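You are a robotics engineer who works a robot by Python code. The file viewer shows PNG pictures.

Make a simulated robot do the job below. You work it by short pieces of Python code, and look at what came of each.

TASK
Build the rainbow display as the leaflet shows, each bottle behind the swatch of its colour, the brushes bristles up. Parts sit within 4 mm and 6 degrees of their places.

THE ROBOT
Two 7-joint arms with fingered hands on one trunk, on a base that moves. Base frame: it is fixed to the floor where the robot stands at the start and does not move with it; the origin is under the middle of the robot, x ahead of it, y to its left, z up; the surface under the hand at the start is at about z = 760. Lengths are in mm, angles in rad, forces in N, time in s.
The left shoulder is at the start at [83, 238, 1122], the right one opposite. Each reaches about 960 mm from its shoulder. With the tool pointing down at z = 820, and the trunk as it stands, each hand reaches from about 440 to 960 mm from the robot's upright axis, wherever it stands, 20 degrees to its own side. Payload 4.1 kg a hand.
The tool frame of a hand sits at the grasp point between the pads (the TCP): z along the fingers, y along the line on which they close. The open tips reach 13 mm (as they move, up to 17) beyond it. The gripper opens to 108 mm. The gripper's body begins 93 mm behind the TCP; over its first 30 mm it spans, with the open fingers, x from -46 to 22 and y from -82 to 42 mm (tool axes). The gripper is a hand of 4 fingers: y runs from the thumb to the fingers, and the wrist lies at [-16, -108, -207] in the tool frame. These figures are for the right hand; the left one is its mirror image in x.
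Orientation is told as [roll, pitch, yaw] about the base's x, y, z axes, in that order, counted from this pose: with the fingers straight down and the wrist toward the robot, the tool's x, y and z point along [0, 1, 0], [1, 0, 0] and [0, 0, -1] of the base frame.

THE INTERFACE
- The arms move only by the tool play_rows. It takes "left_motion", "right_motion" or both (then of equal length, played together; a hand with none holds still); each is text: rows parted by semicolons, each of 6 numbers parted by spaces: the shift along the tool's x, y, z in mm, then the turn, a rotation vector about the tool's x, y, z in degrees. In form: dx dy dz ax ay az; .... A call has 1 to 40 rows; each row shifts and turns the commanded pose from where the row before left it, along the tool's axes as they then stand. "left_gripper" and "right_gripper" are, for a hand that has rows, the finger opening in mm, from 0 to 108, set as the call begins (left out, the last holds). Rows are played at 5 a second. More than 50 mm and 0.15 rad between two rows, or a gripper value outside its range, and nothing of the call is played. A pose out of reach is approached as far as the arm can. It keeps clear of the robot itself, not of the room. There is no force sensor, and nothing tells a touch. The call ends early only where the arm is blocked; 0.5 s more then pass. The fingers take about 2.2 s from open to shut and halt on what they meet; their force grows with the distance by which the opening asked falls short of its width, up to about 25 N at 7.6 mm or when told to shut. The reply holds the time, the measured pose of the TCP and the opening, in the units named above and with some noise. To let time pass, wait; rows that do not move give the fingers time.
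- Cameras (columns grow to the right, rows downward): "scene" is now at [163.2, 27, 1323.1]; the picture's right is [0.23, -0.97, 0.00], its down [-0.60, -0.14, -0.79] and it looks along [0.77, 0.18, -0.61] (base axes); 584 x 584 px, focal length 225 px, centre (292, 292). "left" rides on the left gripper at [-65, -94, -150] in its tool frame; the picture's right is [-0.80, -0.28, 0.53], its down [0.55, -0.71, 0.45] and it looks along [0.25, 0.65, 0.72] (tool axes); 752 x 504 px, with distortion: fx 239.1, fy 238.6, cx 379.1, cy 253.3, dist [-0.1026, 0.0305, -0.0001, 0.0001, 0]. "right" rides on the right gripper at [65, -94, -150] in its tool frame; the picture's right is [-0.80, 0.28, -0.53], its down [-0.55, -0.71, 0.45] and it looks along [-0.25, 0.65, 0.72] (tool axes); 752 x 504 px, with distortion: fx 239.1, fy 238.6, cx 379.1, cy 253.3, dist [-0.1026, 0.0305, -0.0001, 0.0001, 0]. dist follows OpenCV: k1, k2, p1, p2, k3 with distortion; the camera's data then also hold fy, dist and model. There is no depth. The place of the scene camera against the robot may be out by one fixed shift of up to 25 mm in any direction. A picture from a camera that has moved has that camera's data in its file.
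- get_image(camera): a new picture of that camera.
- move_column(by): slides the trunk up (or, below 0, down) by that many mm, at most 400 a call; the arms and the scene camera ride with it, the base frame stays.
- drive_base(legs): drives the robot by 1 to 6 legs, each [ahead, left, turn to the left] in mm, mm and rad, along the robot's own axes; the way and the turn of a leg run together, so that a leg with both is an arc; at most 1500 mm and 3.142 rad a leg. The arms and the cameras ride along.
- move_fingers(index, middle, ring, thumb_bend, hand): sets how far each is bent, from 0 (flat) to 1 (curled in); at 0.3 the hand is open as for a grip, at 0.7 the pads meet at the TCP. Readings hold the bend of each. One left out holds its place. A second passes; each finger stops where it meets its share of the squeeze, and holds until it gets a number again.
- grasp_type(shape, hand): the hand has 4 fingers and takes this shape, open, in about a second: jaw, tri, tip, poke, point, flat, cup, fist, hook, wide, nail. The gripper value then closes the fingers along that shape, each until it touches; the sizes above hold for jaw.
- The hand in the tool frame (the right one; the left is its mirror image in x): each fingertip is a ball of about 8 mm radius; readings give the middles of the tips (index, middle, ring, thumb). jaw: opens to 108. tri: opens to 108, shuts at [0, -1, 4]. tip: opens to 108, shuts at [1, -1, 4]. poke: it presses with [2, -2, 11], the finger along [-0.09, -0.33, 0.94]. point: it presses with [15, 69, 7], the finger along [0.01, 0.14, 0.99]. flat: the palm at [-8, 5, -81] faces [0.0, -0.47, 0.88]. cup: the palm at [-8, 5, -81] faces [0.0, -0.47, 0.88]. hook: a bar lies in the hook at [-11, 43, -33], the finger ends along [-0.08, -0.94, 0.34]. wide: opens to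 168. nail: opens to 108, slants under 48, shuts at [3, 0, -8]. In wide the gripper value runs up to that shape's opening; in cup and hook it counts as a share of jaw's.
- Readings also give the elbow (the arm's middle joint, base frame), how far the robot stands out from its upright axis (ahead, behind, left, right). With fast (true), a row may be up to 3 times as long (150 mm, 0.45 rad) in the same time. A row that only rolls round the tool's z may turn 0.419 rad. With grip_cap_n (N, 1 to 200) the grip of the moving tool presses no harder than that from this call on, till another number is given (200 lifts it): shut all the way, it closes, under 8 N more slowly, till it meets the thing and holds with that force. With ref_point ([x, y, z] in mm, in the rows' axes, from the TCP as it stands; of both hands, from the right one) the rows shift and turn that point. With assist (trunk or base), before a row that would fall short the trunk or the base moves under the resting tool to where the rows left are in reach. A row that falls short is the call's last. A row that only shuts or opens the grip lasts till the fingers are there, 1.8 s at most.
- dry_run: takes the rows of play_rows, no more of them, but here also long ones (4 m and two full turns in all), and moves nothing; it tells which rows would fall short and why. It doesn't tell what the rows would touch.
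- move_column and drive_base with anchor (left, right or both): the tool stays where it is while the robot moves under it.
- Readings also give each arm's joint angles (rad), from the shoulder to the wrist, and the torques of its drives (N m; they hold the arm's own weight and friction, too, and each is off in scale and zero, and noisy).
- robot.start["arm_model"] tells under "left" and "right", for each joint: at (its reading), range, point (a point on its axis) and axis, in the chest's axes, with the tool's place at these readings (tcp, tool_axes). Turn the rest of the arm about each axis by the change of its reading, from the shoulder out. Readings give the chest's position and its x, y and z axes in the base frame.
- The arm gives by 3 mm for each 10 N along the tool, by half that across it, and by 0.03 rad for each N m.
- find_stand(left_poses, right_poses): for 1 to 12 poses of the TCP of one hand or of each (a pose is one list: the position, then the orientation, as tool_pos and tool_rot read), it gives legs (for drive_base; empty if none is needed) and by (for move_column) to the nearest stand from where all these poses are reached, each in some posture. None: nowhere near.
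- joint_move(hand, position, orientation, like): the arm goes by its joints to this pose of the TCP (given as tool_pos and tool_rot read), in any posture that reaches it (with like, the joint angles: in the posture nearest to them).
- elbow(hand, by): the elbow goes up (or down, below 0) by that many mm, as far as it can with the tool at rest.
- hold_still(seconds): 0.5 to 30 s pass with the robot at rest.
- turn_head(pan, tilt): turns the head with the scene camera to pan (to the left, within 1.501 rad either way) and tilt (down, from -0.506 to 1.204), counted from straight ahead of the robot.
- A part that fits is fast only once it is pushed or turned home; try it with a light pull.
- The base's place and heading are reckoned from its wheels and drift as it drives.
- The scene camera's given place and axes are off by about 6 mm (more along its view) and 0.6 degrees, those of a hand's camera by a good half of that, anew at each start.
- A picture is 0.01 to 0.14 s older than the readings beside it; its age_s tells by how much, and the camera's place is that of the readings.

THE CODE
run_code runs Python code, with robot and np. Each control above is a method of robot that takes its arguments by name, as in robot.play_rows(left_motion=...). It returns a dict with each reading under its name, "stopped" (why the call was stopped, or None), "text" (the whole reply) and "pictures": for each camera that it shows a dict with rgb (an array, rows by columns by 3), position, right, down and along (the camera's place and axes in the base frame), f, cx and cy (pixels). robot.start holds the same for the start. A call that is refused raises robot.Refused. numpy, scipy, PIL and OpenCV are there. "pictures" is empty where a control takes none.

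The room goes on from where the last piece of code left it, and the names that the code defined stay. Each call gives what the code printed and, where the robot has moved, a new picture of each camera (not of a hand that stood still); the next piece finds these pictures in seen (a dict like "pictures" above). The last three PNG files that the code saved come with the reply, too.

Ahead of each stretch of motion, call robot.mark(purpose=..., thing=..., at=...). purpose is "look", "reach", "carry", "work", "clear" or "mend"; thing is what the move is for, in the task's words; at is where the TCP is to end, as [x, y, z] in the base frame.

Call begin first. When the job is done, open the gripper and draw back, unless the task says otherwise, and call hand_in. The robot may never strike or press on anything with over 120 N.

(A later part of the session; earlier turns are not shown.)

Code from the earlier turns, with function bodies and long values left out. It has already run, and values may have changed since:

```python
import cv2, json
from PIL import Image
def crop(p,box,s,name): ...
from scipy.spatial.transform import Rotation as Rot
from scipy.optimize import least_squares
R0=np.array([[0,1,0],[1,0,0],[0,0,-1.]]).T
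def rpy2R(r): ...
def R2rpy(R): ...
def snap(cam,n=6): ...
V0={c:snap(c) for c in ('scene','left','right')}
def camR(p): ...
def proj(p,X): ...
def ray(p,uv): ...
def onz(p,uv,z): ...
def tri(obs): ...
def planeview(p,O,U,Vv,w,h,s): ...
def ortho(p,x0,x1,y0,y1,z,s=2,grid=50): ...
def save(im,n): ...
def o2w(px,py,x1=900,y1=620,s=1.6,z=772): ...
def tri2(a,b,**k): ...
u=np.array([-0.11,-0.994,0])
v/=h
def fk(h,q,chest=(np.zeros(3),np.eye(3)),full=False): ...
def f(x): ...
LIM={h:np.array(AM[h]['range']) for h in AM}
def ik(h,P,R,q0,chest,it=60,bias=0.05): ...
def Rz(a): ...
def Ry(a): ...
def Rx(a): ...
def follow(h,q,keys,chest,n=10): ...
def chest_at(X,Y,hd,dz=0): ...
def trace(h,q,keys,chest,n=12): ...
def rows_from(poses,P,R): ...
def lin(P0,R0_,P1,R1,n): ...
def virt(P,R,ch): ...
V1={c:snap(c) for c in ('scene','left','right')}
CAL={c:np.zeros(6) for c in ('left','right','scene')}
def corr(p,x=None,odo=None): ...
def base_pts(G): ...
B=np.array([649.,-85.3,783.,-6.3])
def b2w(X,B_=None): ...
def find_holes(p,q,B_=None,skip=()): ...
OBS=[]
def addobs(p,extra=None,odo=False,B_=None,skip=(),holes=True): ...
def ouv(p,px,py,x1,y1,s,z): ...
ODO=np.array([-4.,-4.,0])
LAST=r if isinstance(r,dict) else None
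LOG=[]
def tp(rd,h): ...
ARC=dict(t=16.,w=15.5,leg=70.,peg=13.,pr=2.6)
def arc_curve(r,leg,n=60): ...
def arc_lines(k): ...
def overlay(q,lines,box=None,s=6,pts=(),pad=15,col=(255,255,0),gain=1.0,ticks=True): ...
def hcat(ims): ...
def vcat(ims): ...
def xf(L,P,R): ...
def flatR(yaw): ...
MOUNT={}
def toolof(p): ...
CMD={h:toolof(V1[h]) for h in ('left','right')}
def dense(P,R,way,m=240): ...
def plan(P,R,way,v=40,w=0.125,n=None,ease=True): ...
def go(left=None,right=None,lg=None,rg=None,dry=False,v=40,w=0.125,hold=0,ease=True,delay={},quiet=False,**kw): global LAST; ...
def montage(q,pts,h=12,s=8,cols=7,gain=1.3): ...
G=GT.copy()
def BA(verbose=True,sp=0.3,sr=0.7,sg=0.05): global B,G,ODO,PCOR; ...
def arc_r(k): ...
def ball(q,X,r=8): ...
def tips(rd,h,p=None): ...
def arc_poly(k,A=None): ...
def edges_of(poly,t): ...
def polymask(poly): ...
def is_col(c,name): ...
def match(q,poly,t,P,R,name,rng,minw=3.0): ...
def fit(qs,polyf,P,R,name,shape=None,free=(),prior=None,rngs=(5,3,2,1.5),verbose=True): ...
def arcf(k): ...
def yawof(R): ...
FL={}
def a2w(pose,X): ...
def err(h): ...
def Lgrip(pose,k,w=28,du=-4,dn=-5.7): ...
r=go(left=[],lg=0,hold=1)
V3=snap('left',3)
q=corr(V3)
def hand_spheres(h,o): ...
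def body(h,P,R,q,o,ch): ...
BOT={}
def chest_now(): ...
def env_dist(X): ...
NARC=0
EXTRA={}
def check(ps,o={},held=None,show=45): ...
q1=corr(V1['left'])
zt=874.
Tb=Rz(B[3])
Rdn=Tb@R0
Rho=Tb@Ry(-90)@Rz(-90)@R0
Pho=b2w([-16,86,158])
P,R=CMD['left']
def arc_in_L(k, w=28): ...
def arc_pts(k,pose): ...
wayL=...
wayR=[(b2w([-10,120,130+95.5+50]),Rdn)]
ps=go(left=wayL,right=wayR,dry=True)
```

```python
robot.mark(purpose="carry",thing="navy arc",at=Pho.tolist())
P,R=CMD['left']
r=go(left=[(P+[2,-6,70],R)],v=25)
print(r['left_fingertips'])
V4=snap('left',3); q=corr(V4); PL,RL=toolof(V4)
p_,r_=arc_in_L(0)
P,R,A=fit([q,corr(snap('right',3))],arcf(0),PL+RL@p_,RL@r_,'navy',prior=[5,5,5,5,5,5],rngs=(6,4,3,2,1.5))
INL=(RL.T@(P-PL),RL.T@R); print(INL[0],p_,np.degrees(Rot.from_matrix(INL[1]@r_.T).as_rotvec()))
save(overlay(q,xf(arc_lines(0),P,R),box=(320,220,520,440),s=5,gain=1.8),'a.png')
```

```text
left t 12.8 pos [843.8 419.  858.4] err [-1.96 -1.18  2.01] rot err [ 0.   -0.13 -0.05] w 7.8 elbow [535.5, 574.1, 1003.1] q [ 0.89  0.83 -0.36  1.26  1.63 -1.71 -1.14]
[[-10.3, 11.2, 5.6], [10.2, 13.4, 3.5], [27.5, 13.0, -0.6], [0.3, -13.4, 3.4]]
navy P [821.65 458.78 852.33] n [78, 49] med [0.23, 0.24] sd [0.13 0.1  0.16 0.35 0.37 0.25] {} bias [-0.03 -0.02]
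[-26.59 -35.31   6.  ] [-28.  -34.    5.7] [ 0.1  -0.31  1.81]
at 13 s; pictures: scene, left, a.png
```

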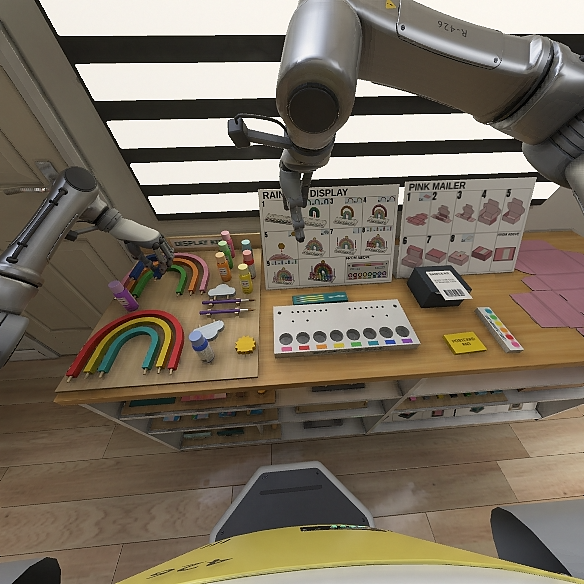

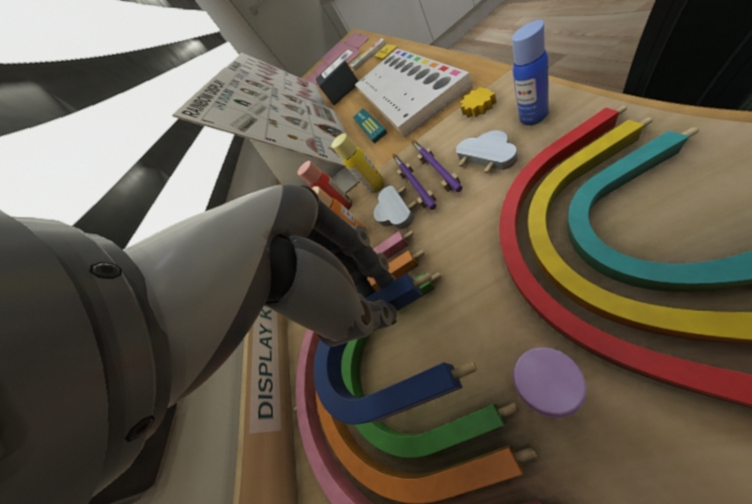

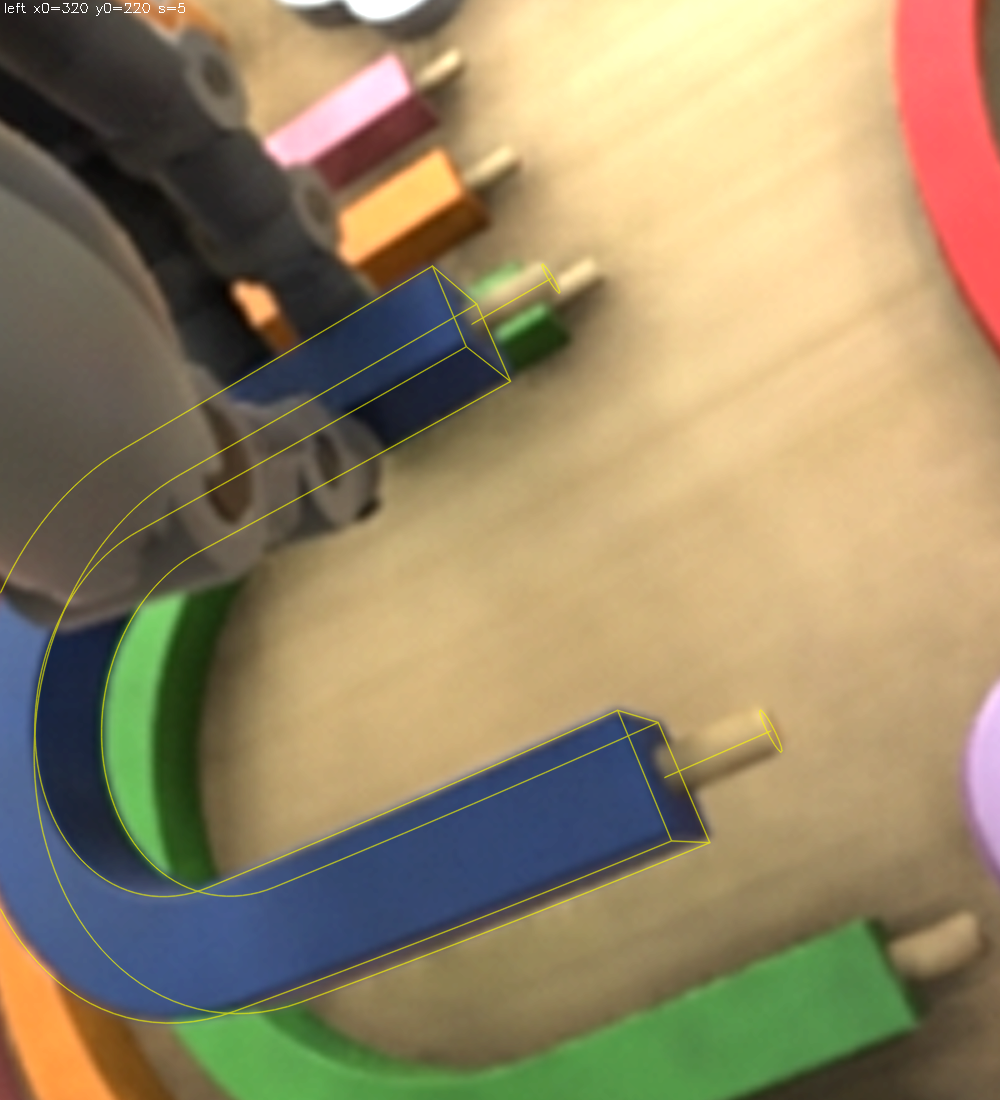

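```python
Rup=Tb@np.array([[0,-1,0],[1,0,0],[0,0,1.]]).T   # arc upright: u to the right, n away from the robot, w up
def hand_for(pose,inh):
    R=pose[1]@inh[1].T; return pose[0]-R@inh[0],R
def slerpR(Ra,Rb,f): return Rot.from_rotvec(Rot.from_matrix(Rb@Ra.T).as_rotvec()*f).as_matrix()@Ra
HO=(b2w([-10,120,130]),Rup); Pho,Rh=hand_for(HO,INL); P,R=CMD['left']
wayL=[(P+[-8,-25,65],slerpR(R,Rh,.1)),((P+Pho)/2+[15,-15,70],slerpR(R,Rh,.52)),(Pho,Rh)]
wayR=[(a2w(HO,[0,0,95.5+45]),Rdn)]
ps=go(left=wayL,right=wayR,dry=True); check(ps,{'right':40},('left',arc_pts(0,INL)))
r=go(left=wayL,right=wayR,rg=40)
print(r['left_fingertips'],r['right_fingertips'])
V5={c:snap(c,3) for c in ('scene','left','right')}
```

```text
16 rows: every row is in reach
clear(mm,row,part): {'left-blue': (37, 11, 30), 'left-table': (29, 11, 32), 'held-purple': (23, 0, 365), 'hands': (28, 11, 1415)} {'left': (0.13, 'joint', 4, 'row', 10), 'right': (0.34, 'joint', 6, 'row', 0)} {'left': [0.37, 0.22, -1.04, 2.17, -0.59, -0.85, -0.68], 'right': [1.75, 0.9, -1.18, 1.95, -1.84, 1.58, -1.71]}
left t 17.2 pos [640.6   9.4 950.8] err [-0.81 -0.32  1.76] rot err [ 0.07 -0.17 -0.1 ] w 7.8 elbow [378.6, 406.9, 767.8] q [ 0.36  0.22 -1.04  2.18 -0.59 -0.86 -0.7 ]
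right t 17.2 pos [ 649.4   43.3 1064.3] err [-2.08  0.06  2.42] rot err [-0.09  0.18  0.14] w 41.0 elbow [503.9, -288.7, 1238.2] q [ 1.65  0.86 -1.03  1.96 -1.89  1.7  -1.74]
[[-8.6, 12.0, 4.9], [9.3, 14.2, 4.3], [26.8, 9.6, -0.1], [-1.4, -12.2, 3.3]] [[8.5, 28.2, 4.0], [-10.3, 25.9, 4.3], [-27.0, 27.4, 0.5], [-1.9, -28.6, 3.1]]
at 17 s; pictures: scene, right, left
```

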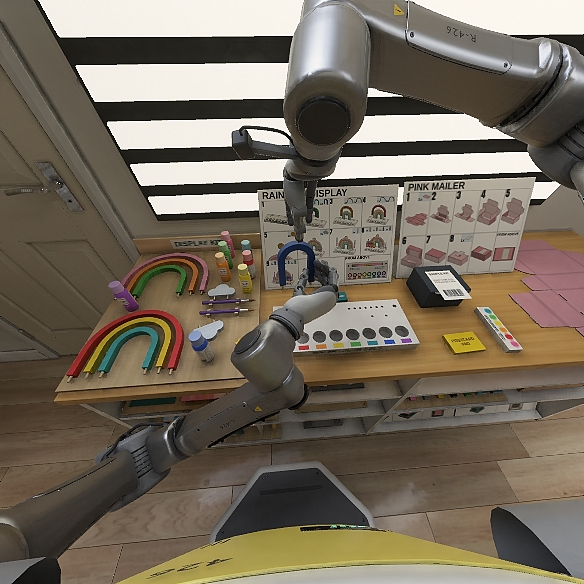

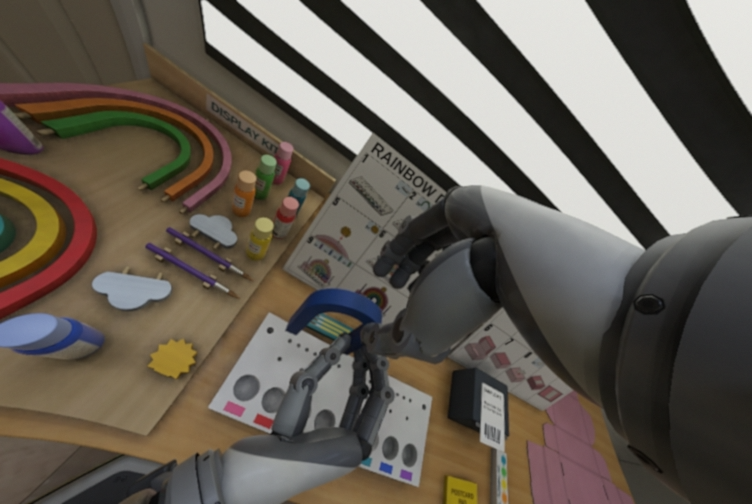

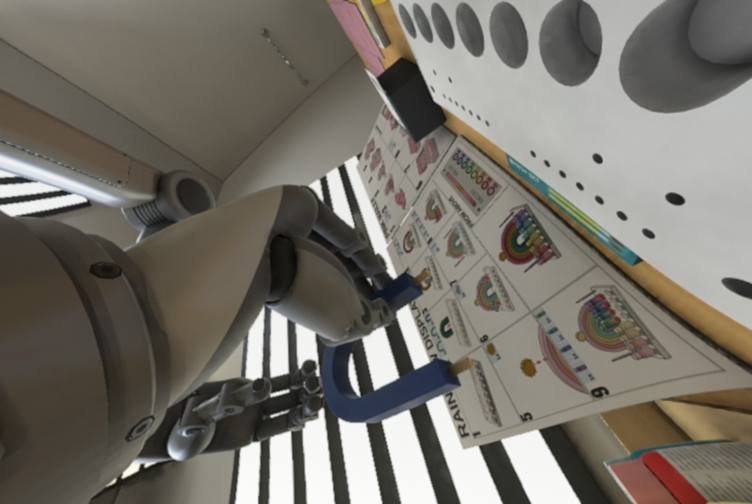

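```python
for c in ('left','right','scene'): print(c,list(addobs(V5[c])['uv']))
x=BA()
OBS[-3]['uv']=find_holes(V5['left'],corr(V5['left'])); print(list(OBS[-3]['uv']))
x=BA()
q=corr(V5['left'])
save(overlay(q,[],pts=[b2w(v) for v in base_pts(G).values()],box=(380,0,752,310),s=3),'a.png')
PL,RL=toolof(V5['left']); qs=[corr(V5[c]) for c in ('left','right')]
P,R,A=fit(qs,arcf(0),PL+RL@INL[0],RL@INL[1],'navy',prior=[5,5,5,5,5,5],rngs=(6,4,3,2,1.5))
INL=(RL.T@(P-PL),RL.T@R); print(INL[0],np.degrees(Rot.from_matrix(R@Rup.T).as_rotvec())); AP=(P,R)
save(hcat([overlay(q,xf(arc_lines(0),P,R),s=5,gain=1.8) for q in qs]),'b.png')
TLn=tri([(corr(V0['left'],odo=ODO),(455,54)),(corr(V0['right'],odo=ODO),(1094/3,295/3))])[0]; print(TLn)
save(planeview(q,TLn-10*v-10*u,u,v,460,320,3),'c.png')
```

```text
left []
right ['a4L', 'a5L', 'a6L', 'brL', 'c1L', 'a5R', 'a6R', 'brR', 'c0R', 'c1R', 'b0', 's0', 'b6', 's6', 'b7', 's7']
scene ['a0R', 'a1R', 'a2R', 'a3R', 'a4R', 'a5R', 'a6R', 'brR', 'c0R', 'c1R', 's1', 'b2', 's2', 'b3', 's3', 'b4', 's4', 'b5', 's6']
left [-0.38  0.77  0.29 -3.08  3.52 -5.33] +- [1.17 1.01 1.47 1.97 1.71 2.53]
right [-3.08 -1.15 -2.15  2.37  1.15  2.69] +- [1.29 1.2  1.56 2.16 1.8  2.48]
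scene [-1.17 12.11  5.13 -8.05 -6.11 -0.56] +- [1.84 2.12 1.72 2.24 2.91 2.6 ]
odo [-1.42 -2.36 -0.19] B [647.69 -77.08 791.3   -6.53] +- [1.54 0.58 1.92 0.19] G [  34.01   16.19  168.    -31.99   92.01   40.    -85.98   43.98 -115.02]
0 left 29 rms 0.22 [-0.1  -0.06 -0.08  0.08 -0.47 -0.63]
1 right 40 rms 0.17 [-0.19  0.21  0.3  -0.84  0.11  0.15]
2 left 22 rms 0.15 [ 0.17  0.09  0.12 -0.61 -0.08 -0.49]
3 right 53 rms 0.15 [-0.03  0.03 -0.09  0.01 -0.28  1.15]
4 scene 32 rms 0.06 [ 0.02  0.    0.02 -0.   -0.08 -0.1 ]
5 left 32 rms 0.19 [-0.08 -0.02 -0.03  0.45  0.65  1.29]
6 left 0  [-0. -0. -0. -0. -0.  0.]
7 right 16 rms 0.07 [ 0.19 -0.27 -0.22  0.89  0.19 -1.41]
8 scene 19 rms 0.06 [-0.02  0.   -0.02 -0.03  0.06  0.1 ]
[]
left [-0.38  0.77  0.29 -3.08  3.52 -5.33] +- [1.17 1.01 1.47 1.97 1.71 2.53]
right [-3.08 -1.15 -2.15  2.37  1.15  2.69] +- [1.29 1.2  1.56 2.16 1.8  2.48]
scene [-1.17 12.11  5.13 -8.05 -6.12 -0.56] +- [1.84 2.12 1.72 2.24 2.91 2.6 ]
odo [-1.42 -2.36 -0.19] B [647.69 -77.08 791.3   -6.53] +- [1.54 0.58 1.92 0.19] G [  34.01   16.19  168.    -31.99   92.01   40.    -85.98   43.98 -115.02]
0 left 29 rms 0.22 [-0.1  -0.06 -0.08  0.08 -0.47 -0.63]
1 right 40 rms 0.17 [-0.19  0.21  0.3  -0.84  0.11  0.15]
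2 left 22 rms 0.15 [ 0.17  0.09  0.12 -0.61 -0.08 -0.49]
3 right 53 rms 0.15 [-0.03  0.03 -0.09  0.01 -0.28  1.15]
4 scene 32 rms 0.06 [ 0.02  0.    0.02 -0.   -0.08 -0.1 ]
5 left 32 rms 0.19 [-0.08 -0.02 -0.03  0.45  0.65  1.29]
6 left 0  [-0.  0. -0. -0. -0. -0.]
7 right 16 rms 0.07 [ 0.19 -0.27 -0.22  0.89  0.19 -1.41]
8 scene 19 rms 0.06 [-0.02  0.   -0.02 -0.03  0.06  0.1 ]
navy P [648.76  43.36 923.62] n [17, 69] med [0.24, 0.23] sd [0.46 0.26 0.2  0.47 0.56 0.59] {} bias [0.02 0.04]
[-25.41 -35.55   4.77] [0.34 6.16 5.3 ]
[ 935.52  101.68 1028.87]
at 17 s; pictures: a.png, b.png, c.png
```

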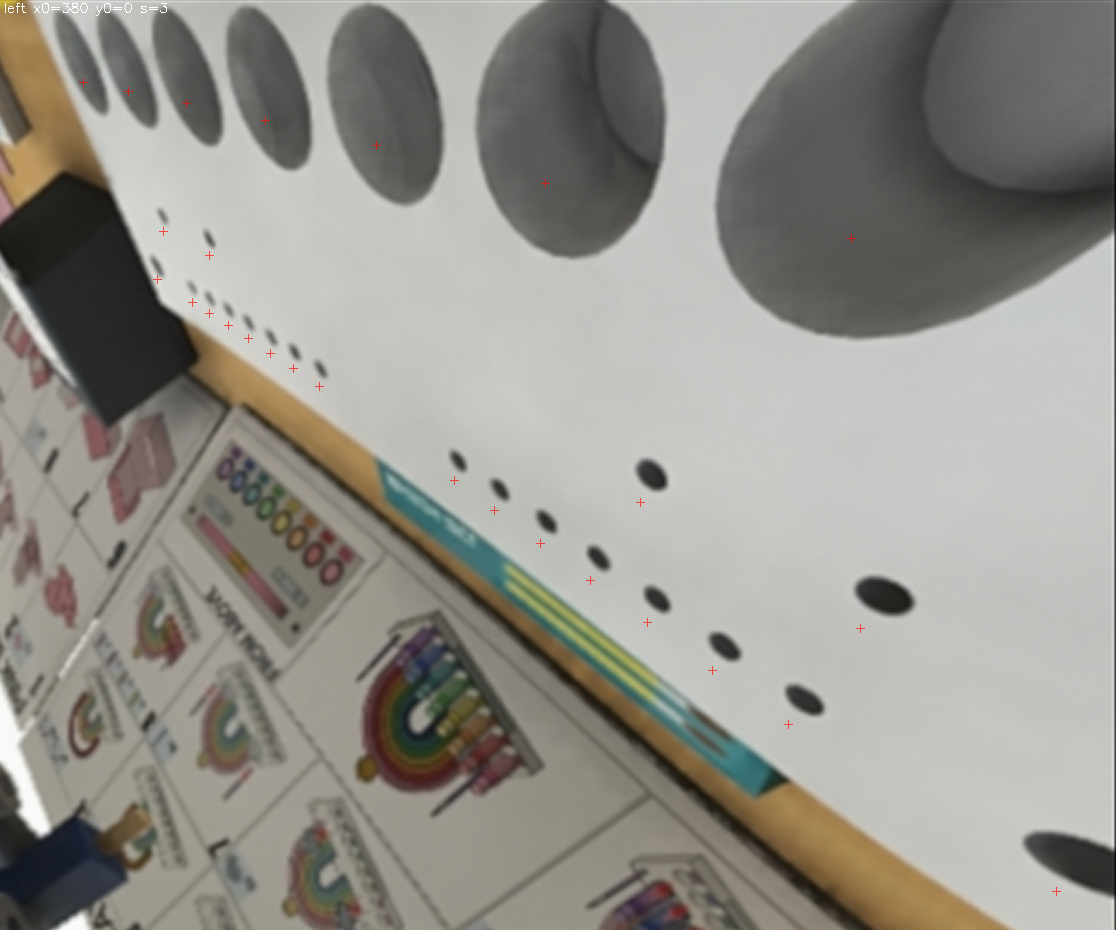

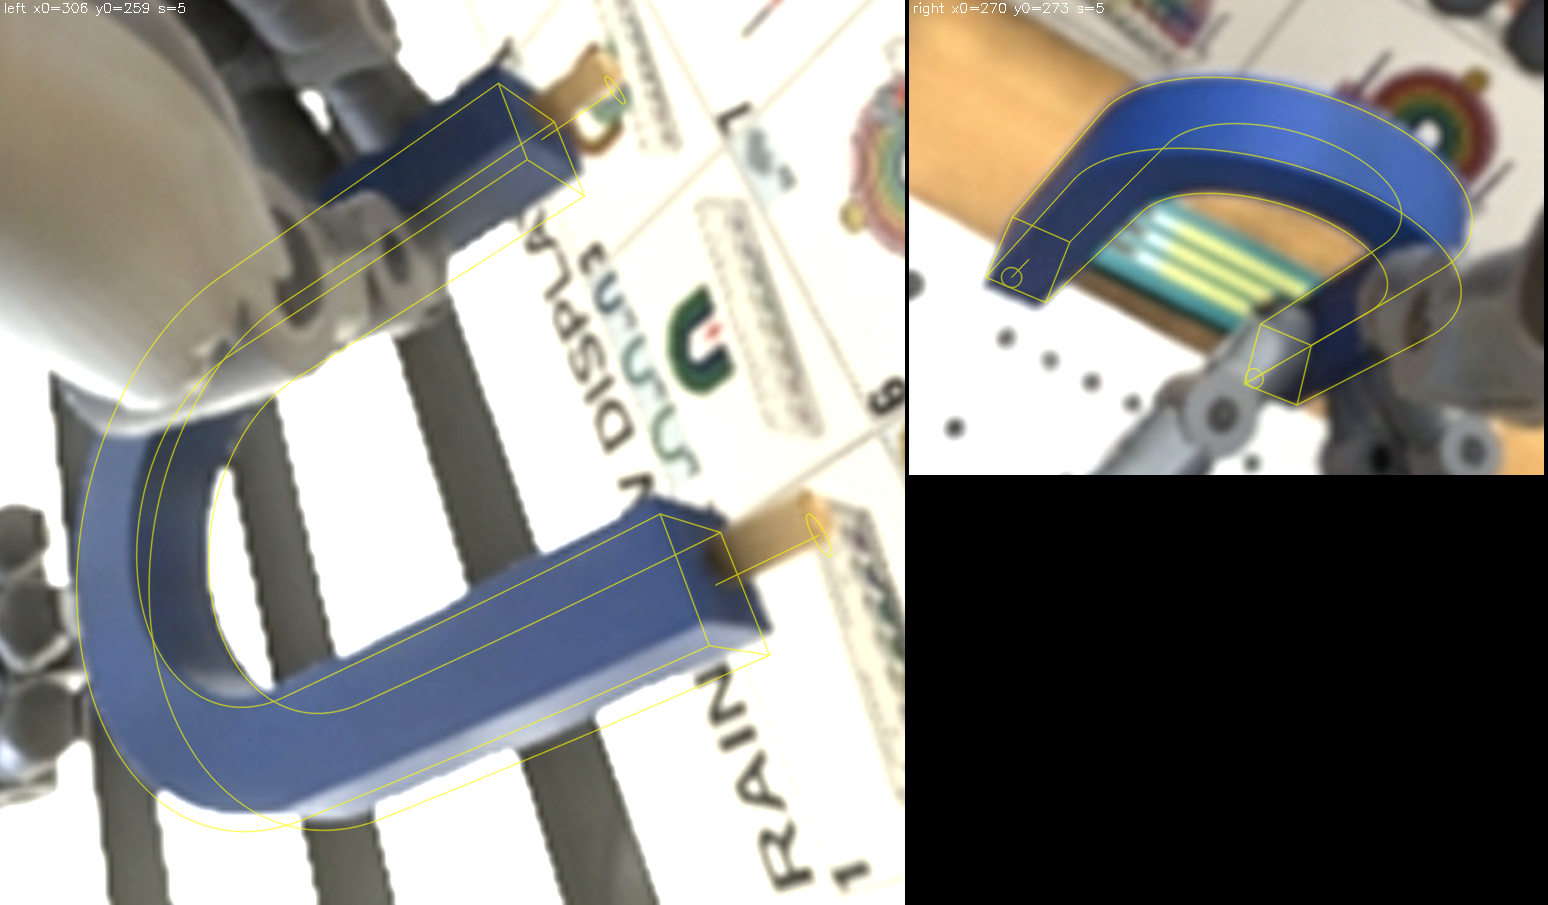

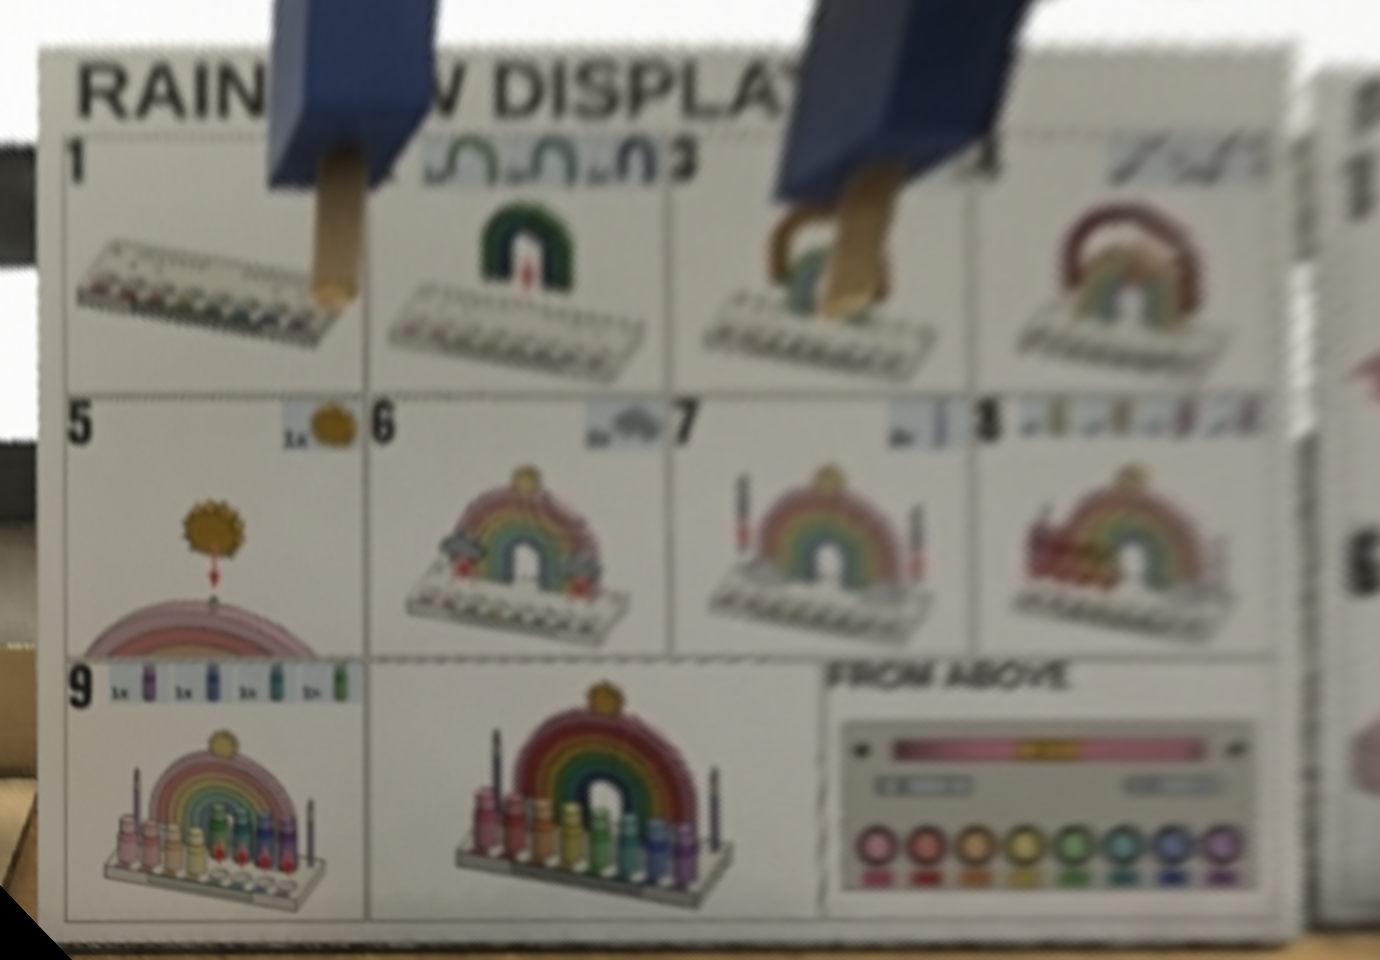

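```python
man={'a0L':(458,461),'a1L':(500,489),'a2L':(546,521),'a3L':(598,558),'a4L':(657,599),'a5L':(725,646),'a6L':(804,700),'c0L':(652,475),'c1L':(884,596),'a0R':(321,369),'a1R':(294,352),'c0R':(209,239),'c1R':(163,216)}
def pnp(p,uv,sp=3,sr=8,B_=None):
    bp=base_pts(G); ks=[k for k in uv if k in bp]; X=b2w(np.array([bp[k] for k in ks]),B_); U=np.array([uv[k] for k in ks])
    f=lambda x: np.r_[((proj(corr(p,CAL[p['cam']]+x),X)-U)/.15).ravel(),x[:3]/sp,x[3:]/sr]
    r=least_squares(f,np.zeros(6),loss='soft_l1',f_scale=2); return corr(p,CAL[p['cam']]+r.x),r.x,np.sqrt(np.mean(r.fun[:-6]**2))*.15
uv={k:np.array([380+a/3,b/3]) for k,(a,b) in man.items()}
q,x,e=pnp(V5['left'],uv,10,20); print(x,e)
uv=find_holes(V5['left'],q); q,x,e=pnp(V5['left'],uv,10,20); print(list(uv),x,e, q['position']-corr(V5['left'])['position'])
OBS[6]['uv']=uv
x=BA()
x=BA(sp=1.5,sr=3)
```

```text
[-0.14  3.73  2.58 -1.3   0.41  3.43] 0.12436036785792798
['a0L', 'a1L', 'a2L', 'a3L', 'a4L', 'a5L', 'a6L', 'c0L', 'c1L', 'a0R', 'a1R', 'a2R', 'a3R', 'a4R', 'a5R', 'a6R', 'brR', 'c0R', 'c1R'] [-0.01  3.54  2.52 -1.93 -0.06  4.03] 0.074890312471737 [3.45 0.53 2.58]
left [ 0.1   1.66  1.22 -2.91  3.82 -4.98] +- [0.73 0.64 0.74 0.96 0.84 0.85]
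right [-3.24 -0.82 -2.12  2.15  1.15  2.91] +- [0.78 0.89 0.82 1.32 1.27 0.98]
scene [-1.03 12.56  5.03 -8.34 -6.   -0.48] +- [1.34 1.62 1.   2.26 1.98 1.24]
odo [-1.52 -2.53 -0.42] B [647.23 -77.5  790.23  -6.57] +- [0.47 0.51 0.99 0.06] G [  34.01   16.22  168.07  -31.94   92.11   40.04  -85.99   44.04 -115.06]
0 left 29 rms 0.29 [-0.19 -0.45 -0.06  0.21 -0.06 -0.22]
1 right 40 rms 0.18 [-0.24  0.46 -0.04 -0.26 -0.09  0.04]
2 left 22 rms 0.19 [ 0.11 -0.26 -0.16  0.11  0.12 -0.11]
3 right 53 rms 0.24 [-0.3   0.   -0.07 -0.1  -0.07  0.36]
4 scene 32 rms 0.06 [ 0.05  0.19 -0.04 -0.14  0.04  0.03]
5 left 32 rms 0.36 [ 0.27 -0.66 -0.28  0.37  0.25  0.21]
6 left 19 rms 0.11 [ 0.25  2.29  1.4  -0.52 -0.01  0.46]
7 right 16 rms 0.11 [ 0.4  -0.16  0.13  0.15  0.16 -0.19]
8 scene 19 rms 0.07 [ 0.07  0.21 -0.06 -0.15  0.07  0.05]
left [ 0.76  2.02  1.37 -1.87  3.18 -3.15] +- [1.15 1.18 1.24 2.08 1.76 1.85]
right [-3.95  0.54 -1.15  2.    2.16  4.21] +- [1.41 1.32 1.49 2.26 2.12 2.28]
scene [-1.61 14.16  6.   -7.59 -4.69  1.05] +- [2.16 2.07 1.87 3.04 3.12 2.73]
odo [-1.91 -1.98 -0.07] B [646.61 -77.16 789.2   -6.65] +- [1.3  1.28 1.22 0.12] G [  33.98   16.2   168.    -31.97   92.01   40.    -85.99   43.97 -115.03]
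0 left 29 rms 0.22 [ 0.39 -0.02 -0.15  0.99 -0.7  -1.72]
1 right 40 rms 0.17 [-0.66  0.03  0.61 -1.23  0.58  0.48]
2 left 22 rms 0.13 [ 0.59  0.19  0.06 -0.29 -0.01 -1.81]
3 right 53 rms 0.14 [-0.37  0.19 -0.23  0.2  -0.07  1.86]
4 scene 32 rms 0.06 [ 0.18  0.1   0.06 -0.25 -0.53 -0.13]
5 left 32 rms 0.18 [-0.85 -0.48  0.25 -0.05  2.43  1.32]
6 left 19 rms 0.07 [ 0.13  1.03  0.32 -1.33 -0.46  1.01]
7 right 16 rms 0.05 [-0.11 -0.03 -0.8   1.79  0.26 -0.87]
8 scene 19 rms 0.06 [-0.19 -0.02 -0.03 -0.39  0.11  0.23]
at 17 s; pictures: none, as the robot has not moved
```

```python
def test_intr(cam):
    bp=base_pts(G); os_=[o for o in OBS if o['p']['cam']==cam]
    def res(x):
        out=[]
        for i,o in enumerate(os_):
            ks=[k for k in o['uv'] if k in bp]
            q=corr(o['p'],CAL[cam]+x[4+6*i:10+6*i],ODO if o['odo'] else None); q['f']=q['f']*(1+x[0]/100); q['fy']=q['fy']*(1+x[0]/100); q['cx']+=x[1]; q['cy']+=x[2]; q['dist']=q['dist']+[x[3]/100,0,0,0,0]
            out.append(((proj(q,b2w(np.array([bp[k] for k in ks])))-np.array([o['uv'][k] for k in ks]))/.12).ravel())
        return np.concatenate(out+[(x[4:].reshape(-1,6)/[5,5,5,10,10,10]).ravel()])
    r=least_squares(res,np.zeros(4+6*len(os_)),loss='soft_l1',f_scale=2); print(cam,r.x[:4],np.sqrt(np.diag(np.linalg.pinv(r.jac.T@r.jac)))[:4])
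test_intr('left');test_intr('right')
def anch(p,show=True,q0=None,skip=()):
    q=corr(p) if q0 is None else q0
    for it in range(2):
        uv=find_holes(p,q,skip=skip)
        if len(uv)<3: 
            if show: print(p['cam'],'only',len(uv),'holes')
            return q
        q,x,e=pnp(p,uv,1.5,3)
    q['dx']=x; q['uv']=uv
    if show: print(p['cam'],len(uv),'holes rms %.2f'%e,'shift',q['position']-corr(p)['position'],x[3:])
    return q
def true_tool(q):
    # tool pose that goes with an anchored camera
    x=CAL[q['cam']]; R=camR(q)@Rot.from_rotvec(x[3:]/1000).as_matrix().T; pos=q['position']-R@x[:3]
    t,M=MOUNT[q['cam']]; Rt=R@M.T; return pos-Rt@t,Rt
Tb=Rz(B[3]); Rdn=Tb@R0; Rup=Tb@np.array([[0,-1,0],[1,0,0],[0,0,1.]]).T
qs=[anch(V5[c]) for c in ('left','right')]
PL,RL=true_tool(qs[0])
P,R,A=fit(qs,arcf(0),PL+RL@INL[0]+[1,-2,0],Rup,'navy',prior=[5,5,5,5,5,5],rngs=(8,6,4,3,2,1.5),free=('leg','w','t'))
P,R,A=fit(qs,arcf(0),P,R,'navy',prior=[5,5,5,5,5,5],rngs=(3,2,1.5))
INL=(RL.T@(P-PL),RL.T@R); print(INL[0],np.degrees(Rot.from_matrix(R@Rup.T).as_rotvec())); AP=(P,R)
TP=[true_tool(q) for q in qs]
save(hcat([overlay(q,xf(arc_lines(0),P,R)+[ball(q,X,6.5) for (p_,r_),h in zip(TP,('left','right')) for X in np.array(LAST[h+'_fingertips'])@r_.T+p_],s=5,gain=1.5) for q in qs]),'b.png')
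```

```text
left [ 0.02 -0.66 -0.76 -0.04] [0.23 0.85 0.63 0.1 ]
right [-0.1  -0.69 -0.14 -0.01] [0.43 0.79 0.82 0.13]
left 19 holes rms 0.07 shift [0.82 0.48 0.53] [-1.33 -0.48  1.02]
right 16 holes rms 0.05 shift [-0.49  0.36  0.54] [ 1.79  0.25 -0.86]
navy P [646.67  43.67 922.3 ] n [52, 69] med [0.17, 0.1] sd [0.23 0.18 0.16 0.31 0.25 0.33] {'leg': 61.46, 'w': 14.01, 't': 17.39} bias [-0.02  0.12]
navy P [646.04  44.02 922.37] n [50, 67] med [0.27, 0.19] sd [0.24 0.18 0.12 0.3  0.28 0.4 ] {} bias [0.15 0.26]
[-27.37 -35.2    1.21] [0.56 7.13 6.08]
at 17 s; pictures: none, as the robot has not moved
```

View /workdir/runs/start0/b.png

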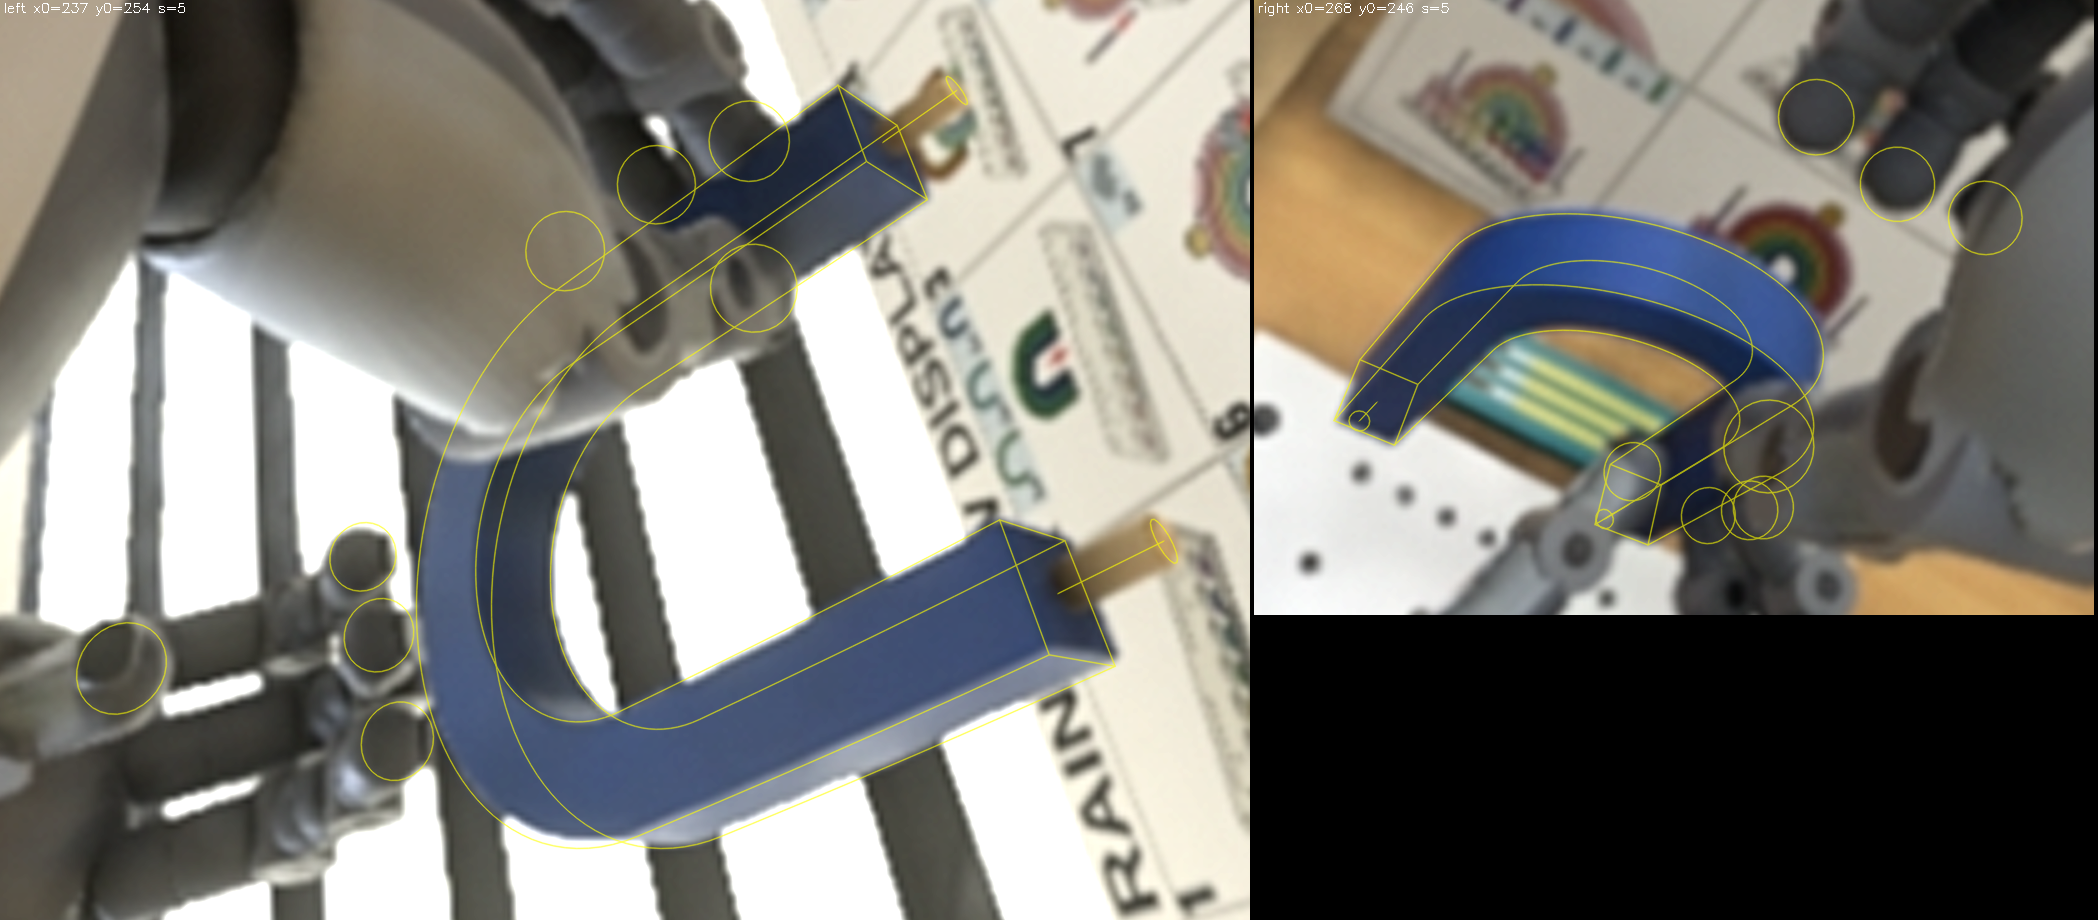

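```python
robot.mark(purpose="reach",thing="navy arc",at=a2w(HO,[0,0,99]).tolist())
r=robot.grasp_type(shape='tri',hand='right'); LAST=r; print(r['text'])
```

```text
t: 18.1
left_tool_pos: [640.6, 9.2, 950.7]
left_tool_rot: [1.579, -0.03, -1.688]
left_width: 7.8
left_shape: jaw
left_bend: [0.66, 0.66, 0.69, 0.67]
left_fingertips: [[-8.6, 12.0, 4.9], [9.3, 14.2, 4.3], [26.8, 9.6, -0.1], [0.2, -11.7, 3.3]]
left_joint angles: [0.363, 0.216, -1.038, 2.182, -0.588, -0.855, -0.695]
left_joint torques: [11.66, -3.52, 4.53, 7.87, -1.1, 0.86, 0.05]
left_elbow: [378.6, 406.9, 767.8]
right_tool_pos: [649.5, 43.3, 1064.3]
right_tool_rot: [-0.002, 0.003, -0.113]
right_width: 104.1
right_shape: tri
right_bend: [0.31, 0.31, 0.93, 0.33]
right_fingertips: [[9.9, 58.6, 4.1], [-10.2, 60.8, 5.3], [-26.8, -8.4, -55.4], [-7.0, -59.2, 2.2]]
right_joint angles: [1.651, 0.857, -1.035, 1.958, -1.888, 1.695, -1.742]
right_joint torques: [23.22, 6.02, 10.99, -1.16, -0.07, -0.32, 0.01]
right_elbow: [503.9, -288.7, 1238.2]
trunk travel left (down, up): [-625.0, 315.0]
robot x, y, heading: [120.0, 147.4, -0.114]
stands out: [621.0, 289.0, 364.0, 460.0]
chest position: [123.2, 148.1, 1117.9]
chest axes: [[0.9936, -0.1125, -0.0036], [0.1125, 0.9937, 0.0005], [0.0035, -0.0009, 1.0]]
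head pan, tilt: [-0.08, 0.801]
at 18 s; pictures: scene, right
```

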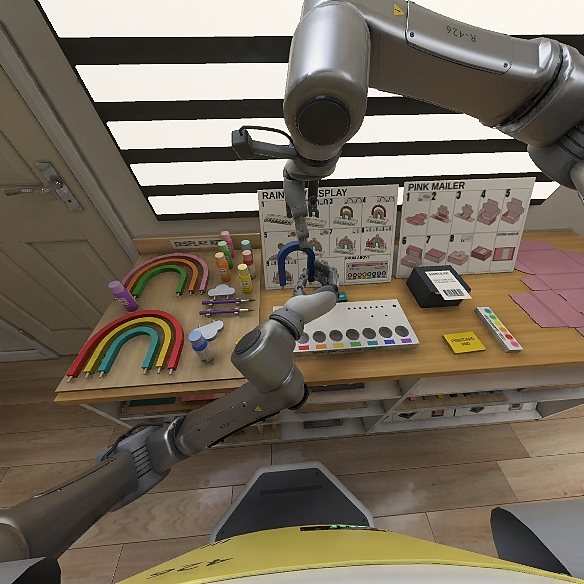

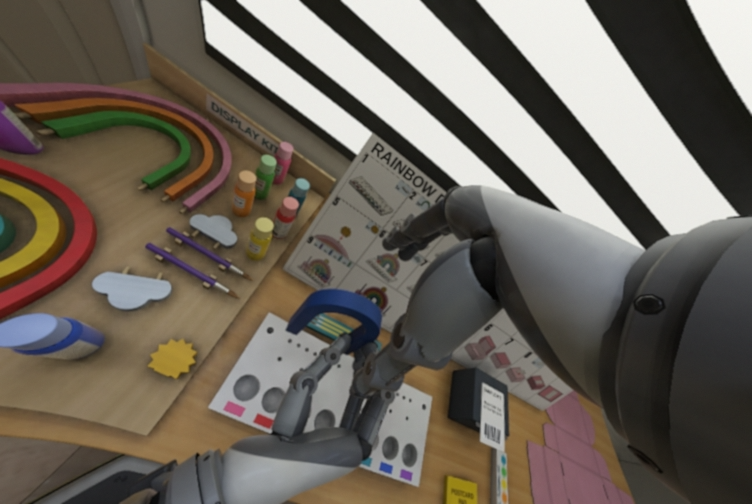

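```python
def look(cams=('left','right'),n=3,show=True): return {c:anch(snap(c,n),show) for c in cams}
def cmd_for(h,true_now,target):
    dR=target[1]@true_now[1].T; return CMD[h][0]+target[0]-true_now[0],dR@CMD[h][1]
MR=np.array([[-1,0,0],[0,1,0],[0,0,-1.]])   # right tool axes in arc axes
def Rgrip(pose,k,up=0): return a2w(pose,[0,0,ARC['leg']+arc_r(k)+3.8+up]),pose[1]@MR
Q=look()
AP=fit(list(Q.values()),arcf(0),*AP,'navy',prior=[5,5,5,5,5,5],rngs=(3,2,1.5))[:2]
TR=true_tool(Q['right'])
way=[cmd_for('right',TR,Rgrip(AP,0,25)),cmd_for('right',TR,Rgrip(AP,0))]
ps=go(right=way,dry=True,v=12); check(ps,{'right':30})
r=go(right=way,v=12,rg=30); print(r['right_fingertips'])
Q=look(); AP=fit(list(Q.values()),arcf(0),*AP,'navy',prior=[5,5,5,5,5,5],rngs=(3,2,1.5))[:2]
def tipsq(Q,h):
    p_,r_=true_tool(Q[h]); return np.array(LAST[h+'_fingertips'])@r_.T+p_
print((tipsq(Q,'right')-AP[0])@AP[1])
save(hcat([overlay(q,xf(arc_lines(0),*AP)+[ball(q,X,6.5) for X in tipsq(Q,'right')],s=5,gain=1.5) for q in Q.values()]),'h1.png')
```

```text
left 19 holes rms 0.06 shift [0.85 0.51 0.4 ] [-1.23 -0.91  0.94]
right 16 holes rms 0.05 shift [-0.46  0.3   0.61] [ 1.7   0.3  -0.63]
navy P [646.23  43.68 922.07] n [48, 76] med [0.31, 0.2] sd [0.22 0.19 0.13 0.3  0.28 0.35] {} bias [0.27 0.32]
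7 rows: every row is in reach
clear(mm,row,part): {'hands': (42, 6, 1010)} {'right': (0.35, 'joint', 6, 'row', 0)} {'right': [1.6, 0.86, -1.12, 1.87, -1.84, 1.55, -1.89]}
right t 20.0 pos [ 656.9   44.8 1022.6] err [-3.03  1.08  2.49] rot err [ 0.3  -0.1  -0.34] w 29.2 elbow [506.5, -293.9, 1201.6] q [ 1.57  0.85 -1.06  1.9  -1.86  1.6  -1.89]
[[8.2, 20.7, 4.5], [-10.4, 19.1, 2.8], [-27.4, -8.0, -61.2], [-1.0, -17.9, 1.9]]
left 19 holes rms 0.06 shift [0.81 0.47 0.49] [-1.38 -0.51  0.89]
right 15 holes rms 0.28 shift [-0.14  0.6  -0.51] [1.76 0.1  0.23]
navy P [647.11  44.47 922.39] n [47, 51] med [0.3, 0.16] sd [0.21 0.14 0.11 0.25 0.25 0.43] {} bias [ 0.07 -0.08]
[[ -7.95  19.99  94.04]
 [ 10.65  18.42  95.83]
 [ 27.38  -8.68 159.9 ]
 [  1.3  -18.6   96.67]]
at 20 s; pictures: scene, right
```

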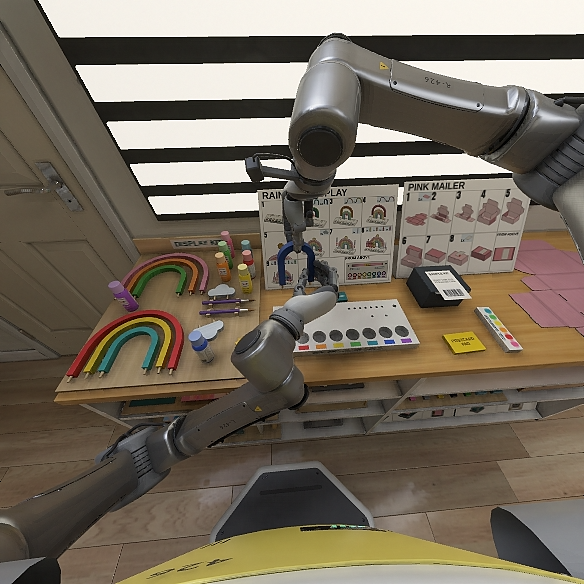

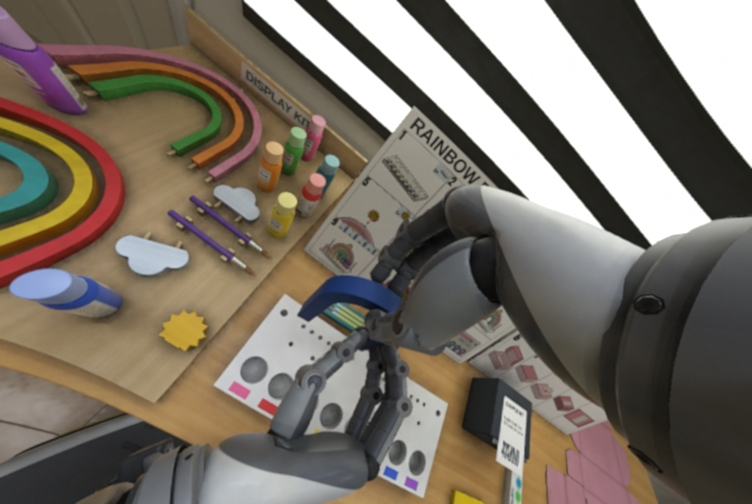

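```python
def save(im,n):
    f=min(1,1800/max(im.shape[:2]))
    if f<1: im=cv2.resize(im,None,fx=f,fy=f,interpolation=cv2.INTER_AREA)
    Image.fromarray(im).save(n)
r=go(right=[],rg=0,hold=0); print(r['right_fingertips'])
robot.mark(purpose="clear",thing="navy arc",at=(CMD['left'][0]-45*CMD['left'][1][:,2]).tolist())
r=go(left=[],lg=30); print(r['left_fingertips'],r['right_fingertips'])
P,R=CMD['left']
r=go(left=[(P+R@[0,0,-42],R)],v=20)
Q=look(); AP=fit(list(Q.values()),arcf(0),*AP,'navy',prior=[5,5,5,5,5,5],rngs=(6,4,3,2,1.5))[:2]
print((tipsq(Q,'right')-AP[0])@AP[1]); print(np.degrees(Rot.from_matrix(AP[1]@Rup.T).as_rotvec()))
save(hcat([overlay(q,xf(arc_lines(0),*AP)+[ball(q,X,6.5) for X in tipsq(Q,'right')],s=5,gain=1.5) for q in Q.values()]),'h1.png')
```

```text
right t 21.5 pos [ 657.1   44.6 1022.6] err [-2.83  0.88  2.49] rot err [ 0.3  -0.1  -0.34] w 12.8 elbow [506.5, -293.9, 1201.6] q [ 1.57  0.85 -1.06  1.9  -1.86  1.6  -1.89]
[[10.7, 14.8, 3.6], [-8.9, 13.8, 4.5], [-26.6, -8.4, -66.0], [0.2, -14.1, 3.2]]
left t 23.2 pos [640.6   9.2 950.8] err [-0.81 -0.52  1.76] rot err [ 0.07 -0.17 -0.1 ] w 31.2 elbow [376.2, 408.5, 768.9] q [ 0.36  0.22 -1.04  2.18 -0.59 -0.86 -0.7 ]
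[[-9.5, 23.3, 3.0], [10.0, 21.6, 4.1], [28.1, 22.6, -0.6], [1.0, -24.1, 3.9]] [[10.7, 14.8, 3.6], [-10.1, 14.2, 3.8], [-26.6, -3.8, -70.4], [0.2, -14.1, 3.2]]
left t 24.7 pos [599.2  14.6 949.2] err [-0.49  0.05  0.39] rot err [ 0.07 -0.17 -0.1 ] w 31.2 elbow [349.8, 407.1, 759.5] q [ 0.3   0.2  -1.11  2.25 -0.66 -0.91 -0.72]
left 32 holes rms 0.12 shift [-0.63 -0.87 -0.12] [-2.39  0.1   3.4 ]
right 25 holes rms 0.05 shift [-0.15  0.41 -0.13] [ 1.89 -0.52  0.44]
navy P [645.2   44.52 923.54] n [48, 82] med [0.25, 0.26] sd [0.19 0.19 0.18 0.36 0.3  0.29] {} bias [0.33 0.05]
[[-10.43  15.24  94.59]
 [ 10.38  14.97  94.46]
 [ 26.88  -3.45 168.56]
 [  0.53 -13.49  94.76]]
[0.72 6.8  4.7 ]
at 25 s; pictures: scene, right, left, h1.png
```

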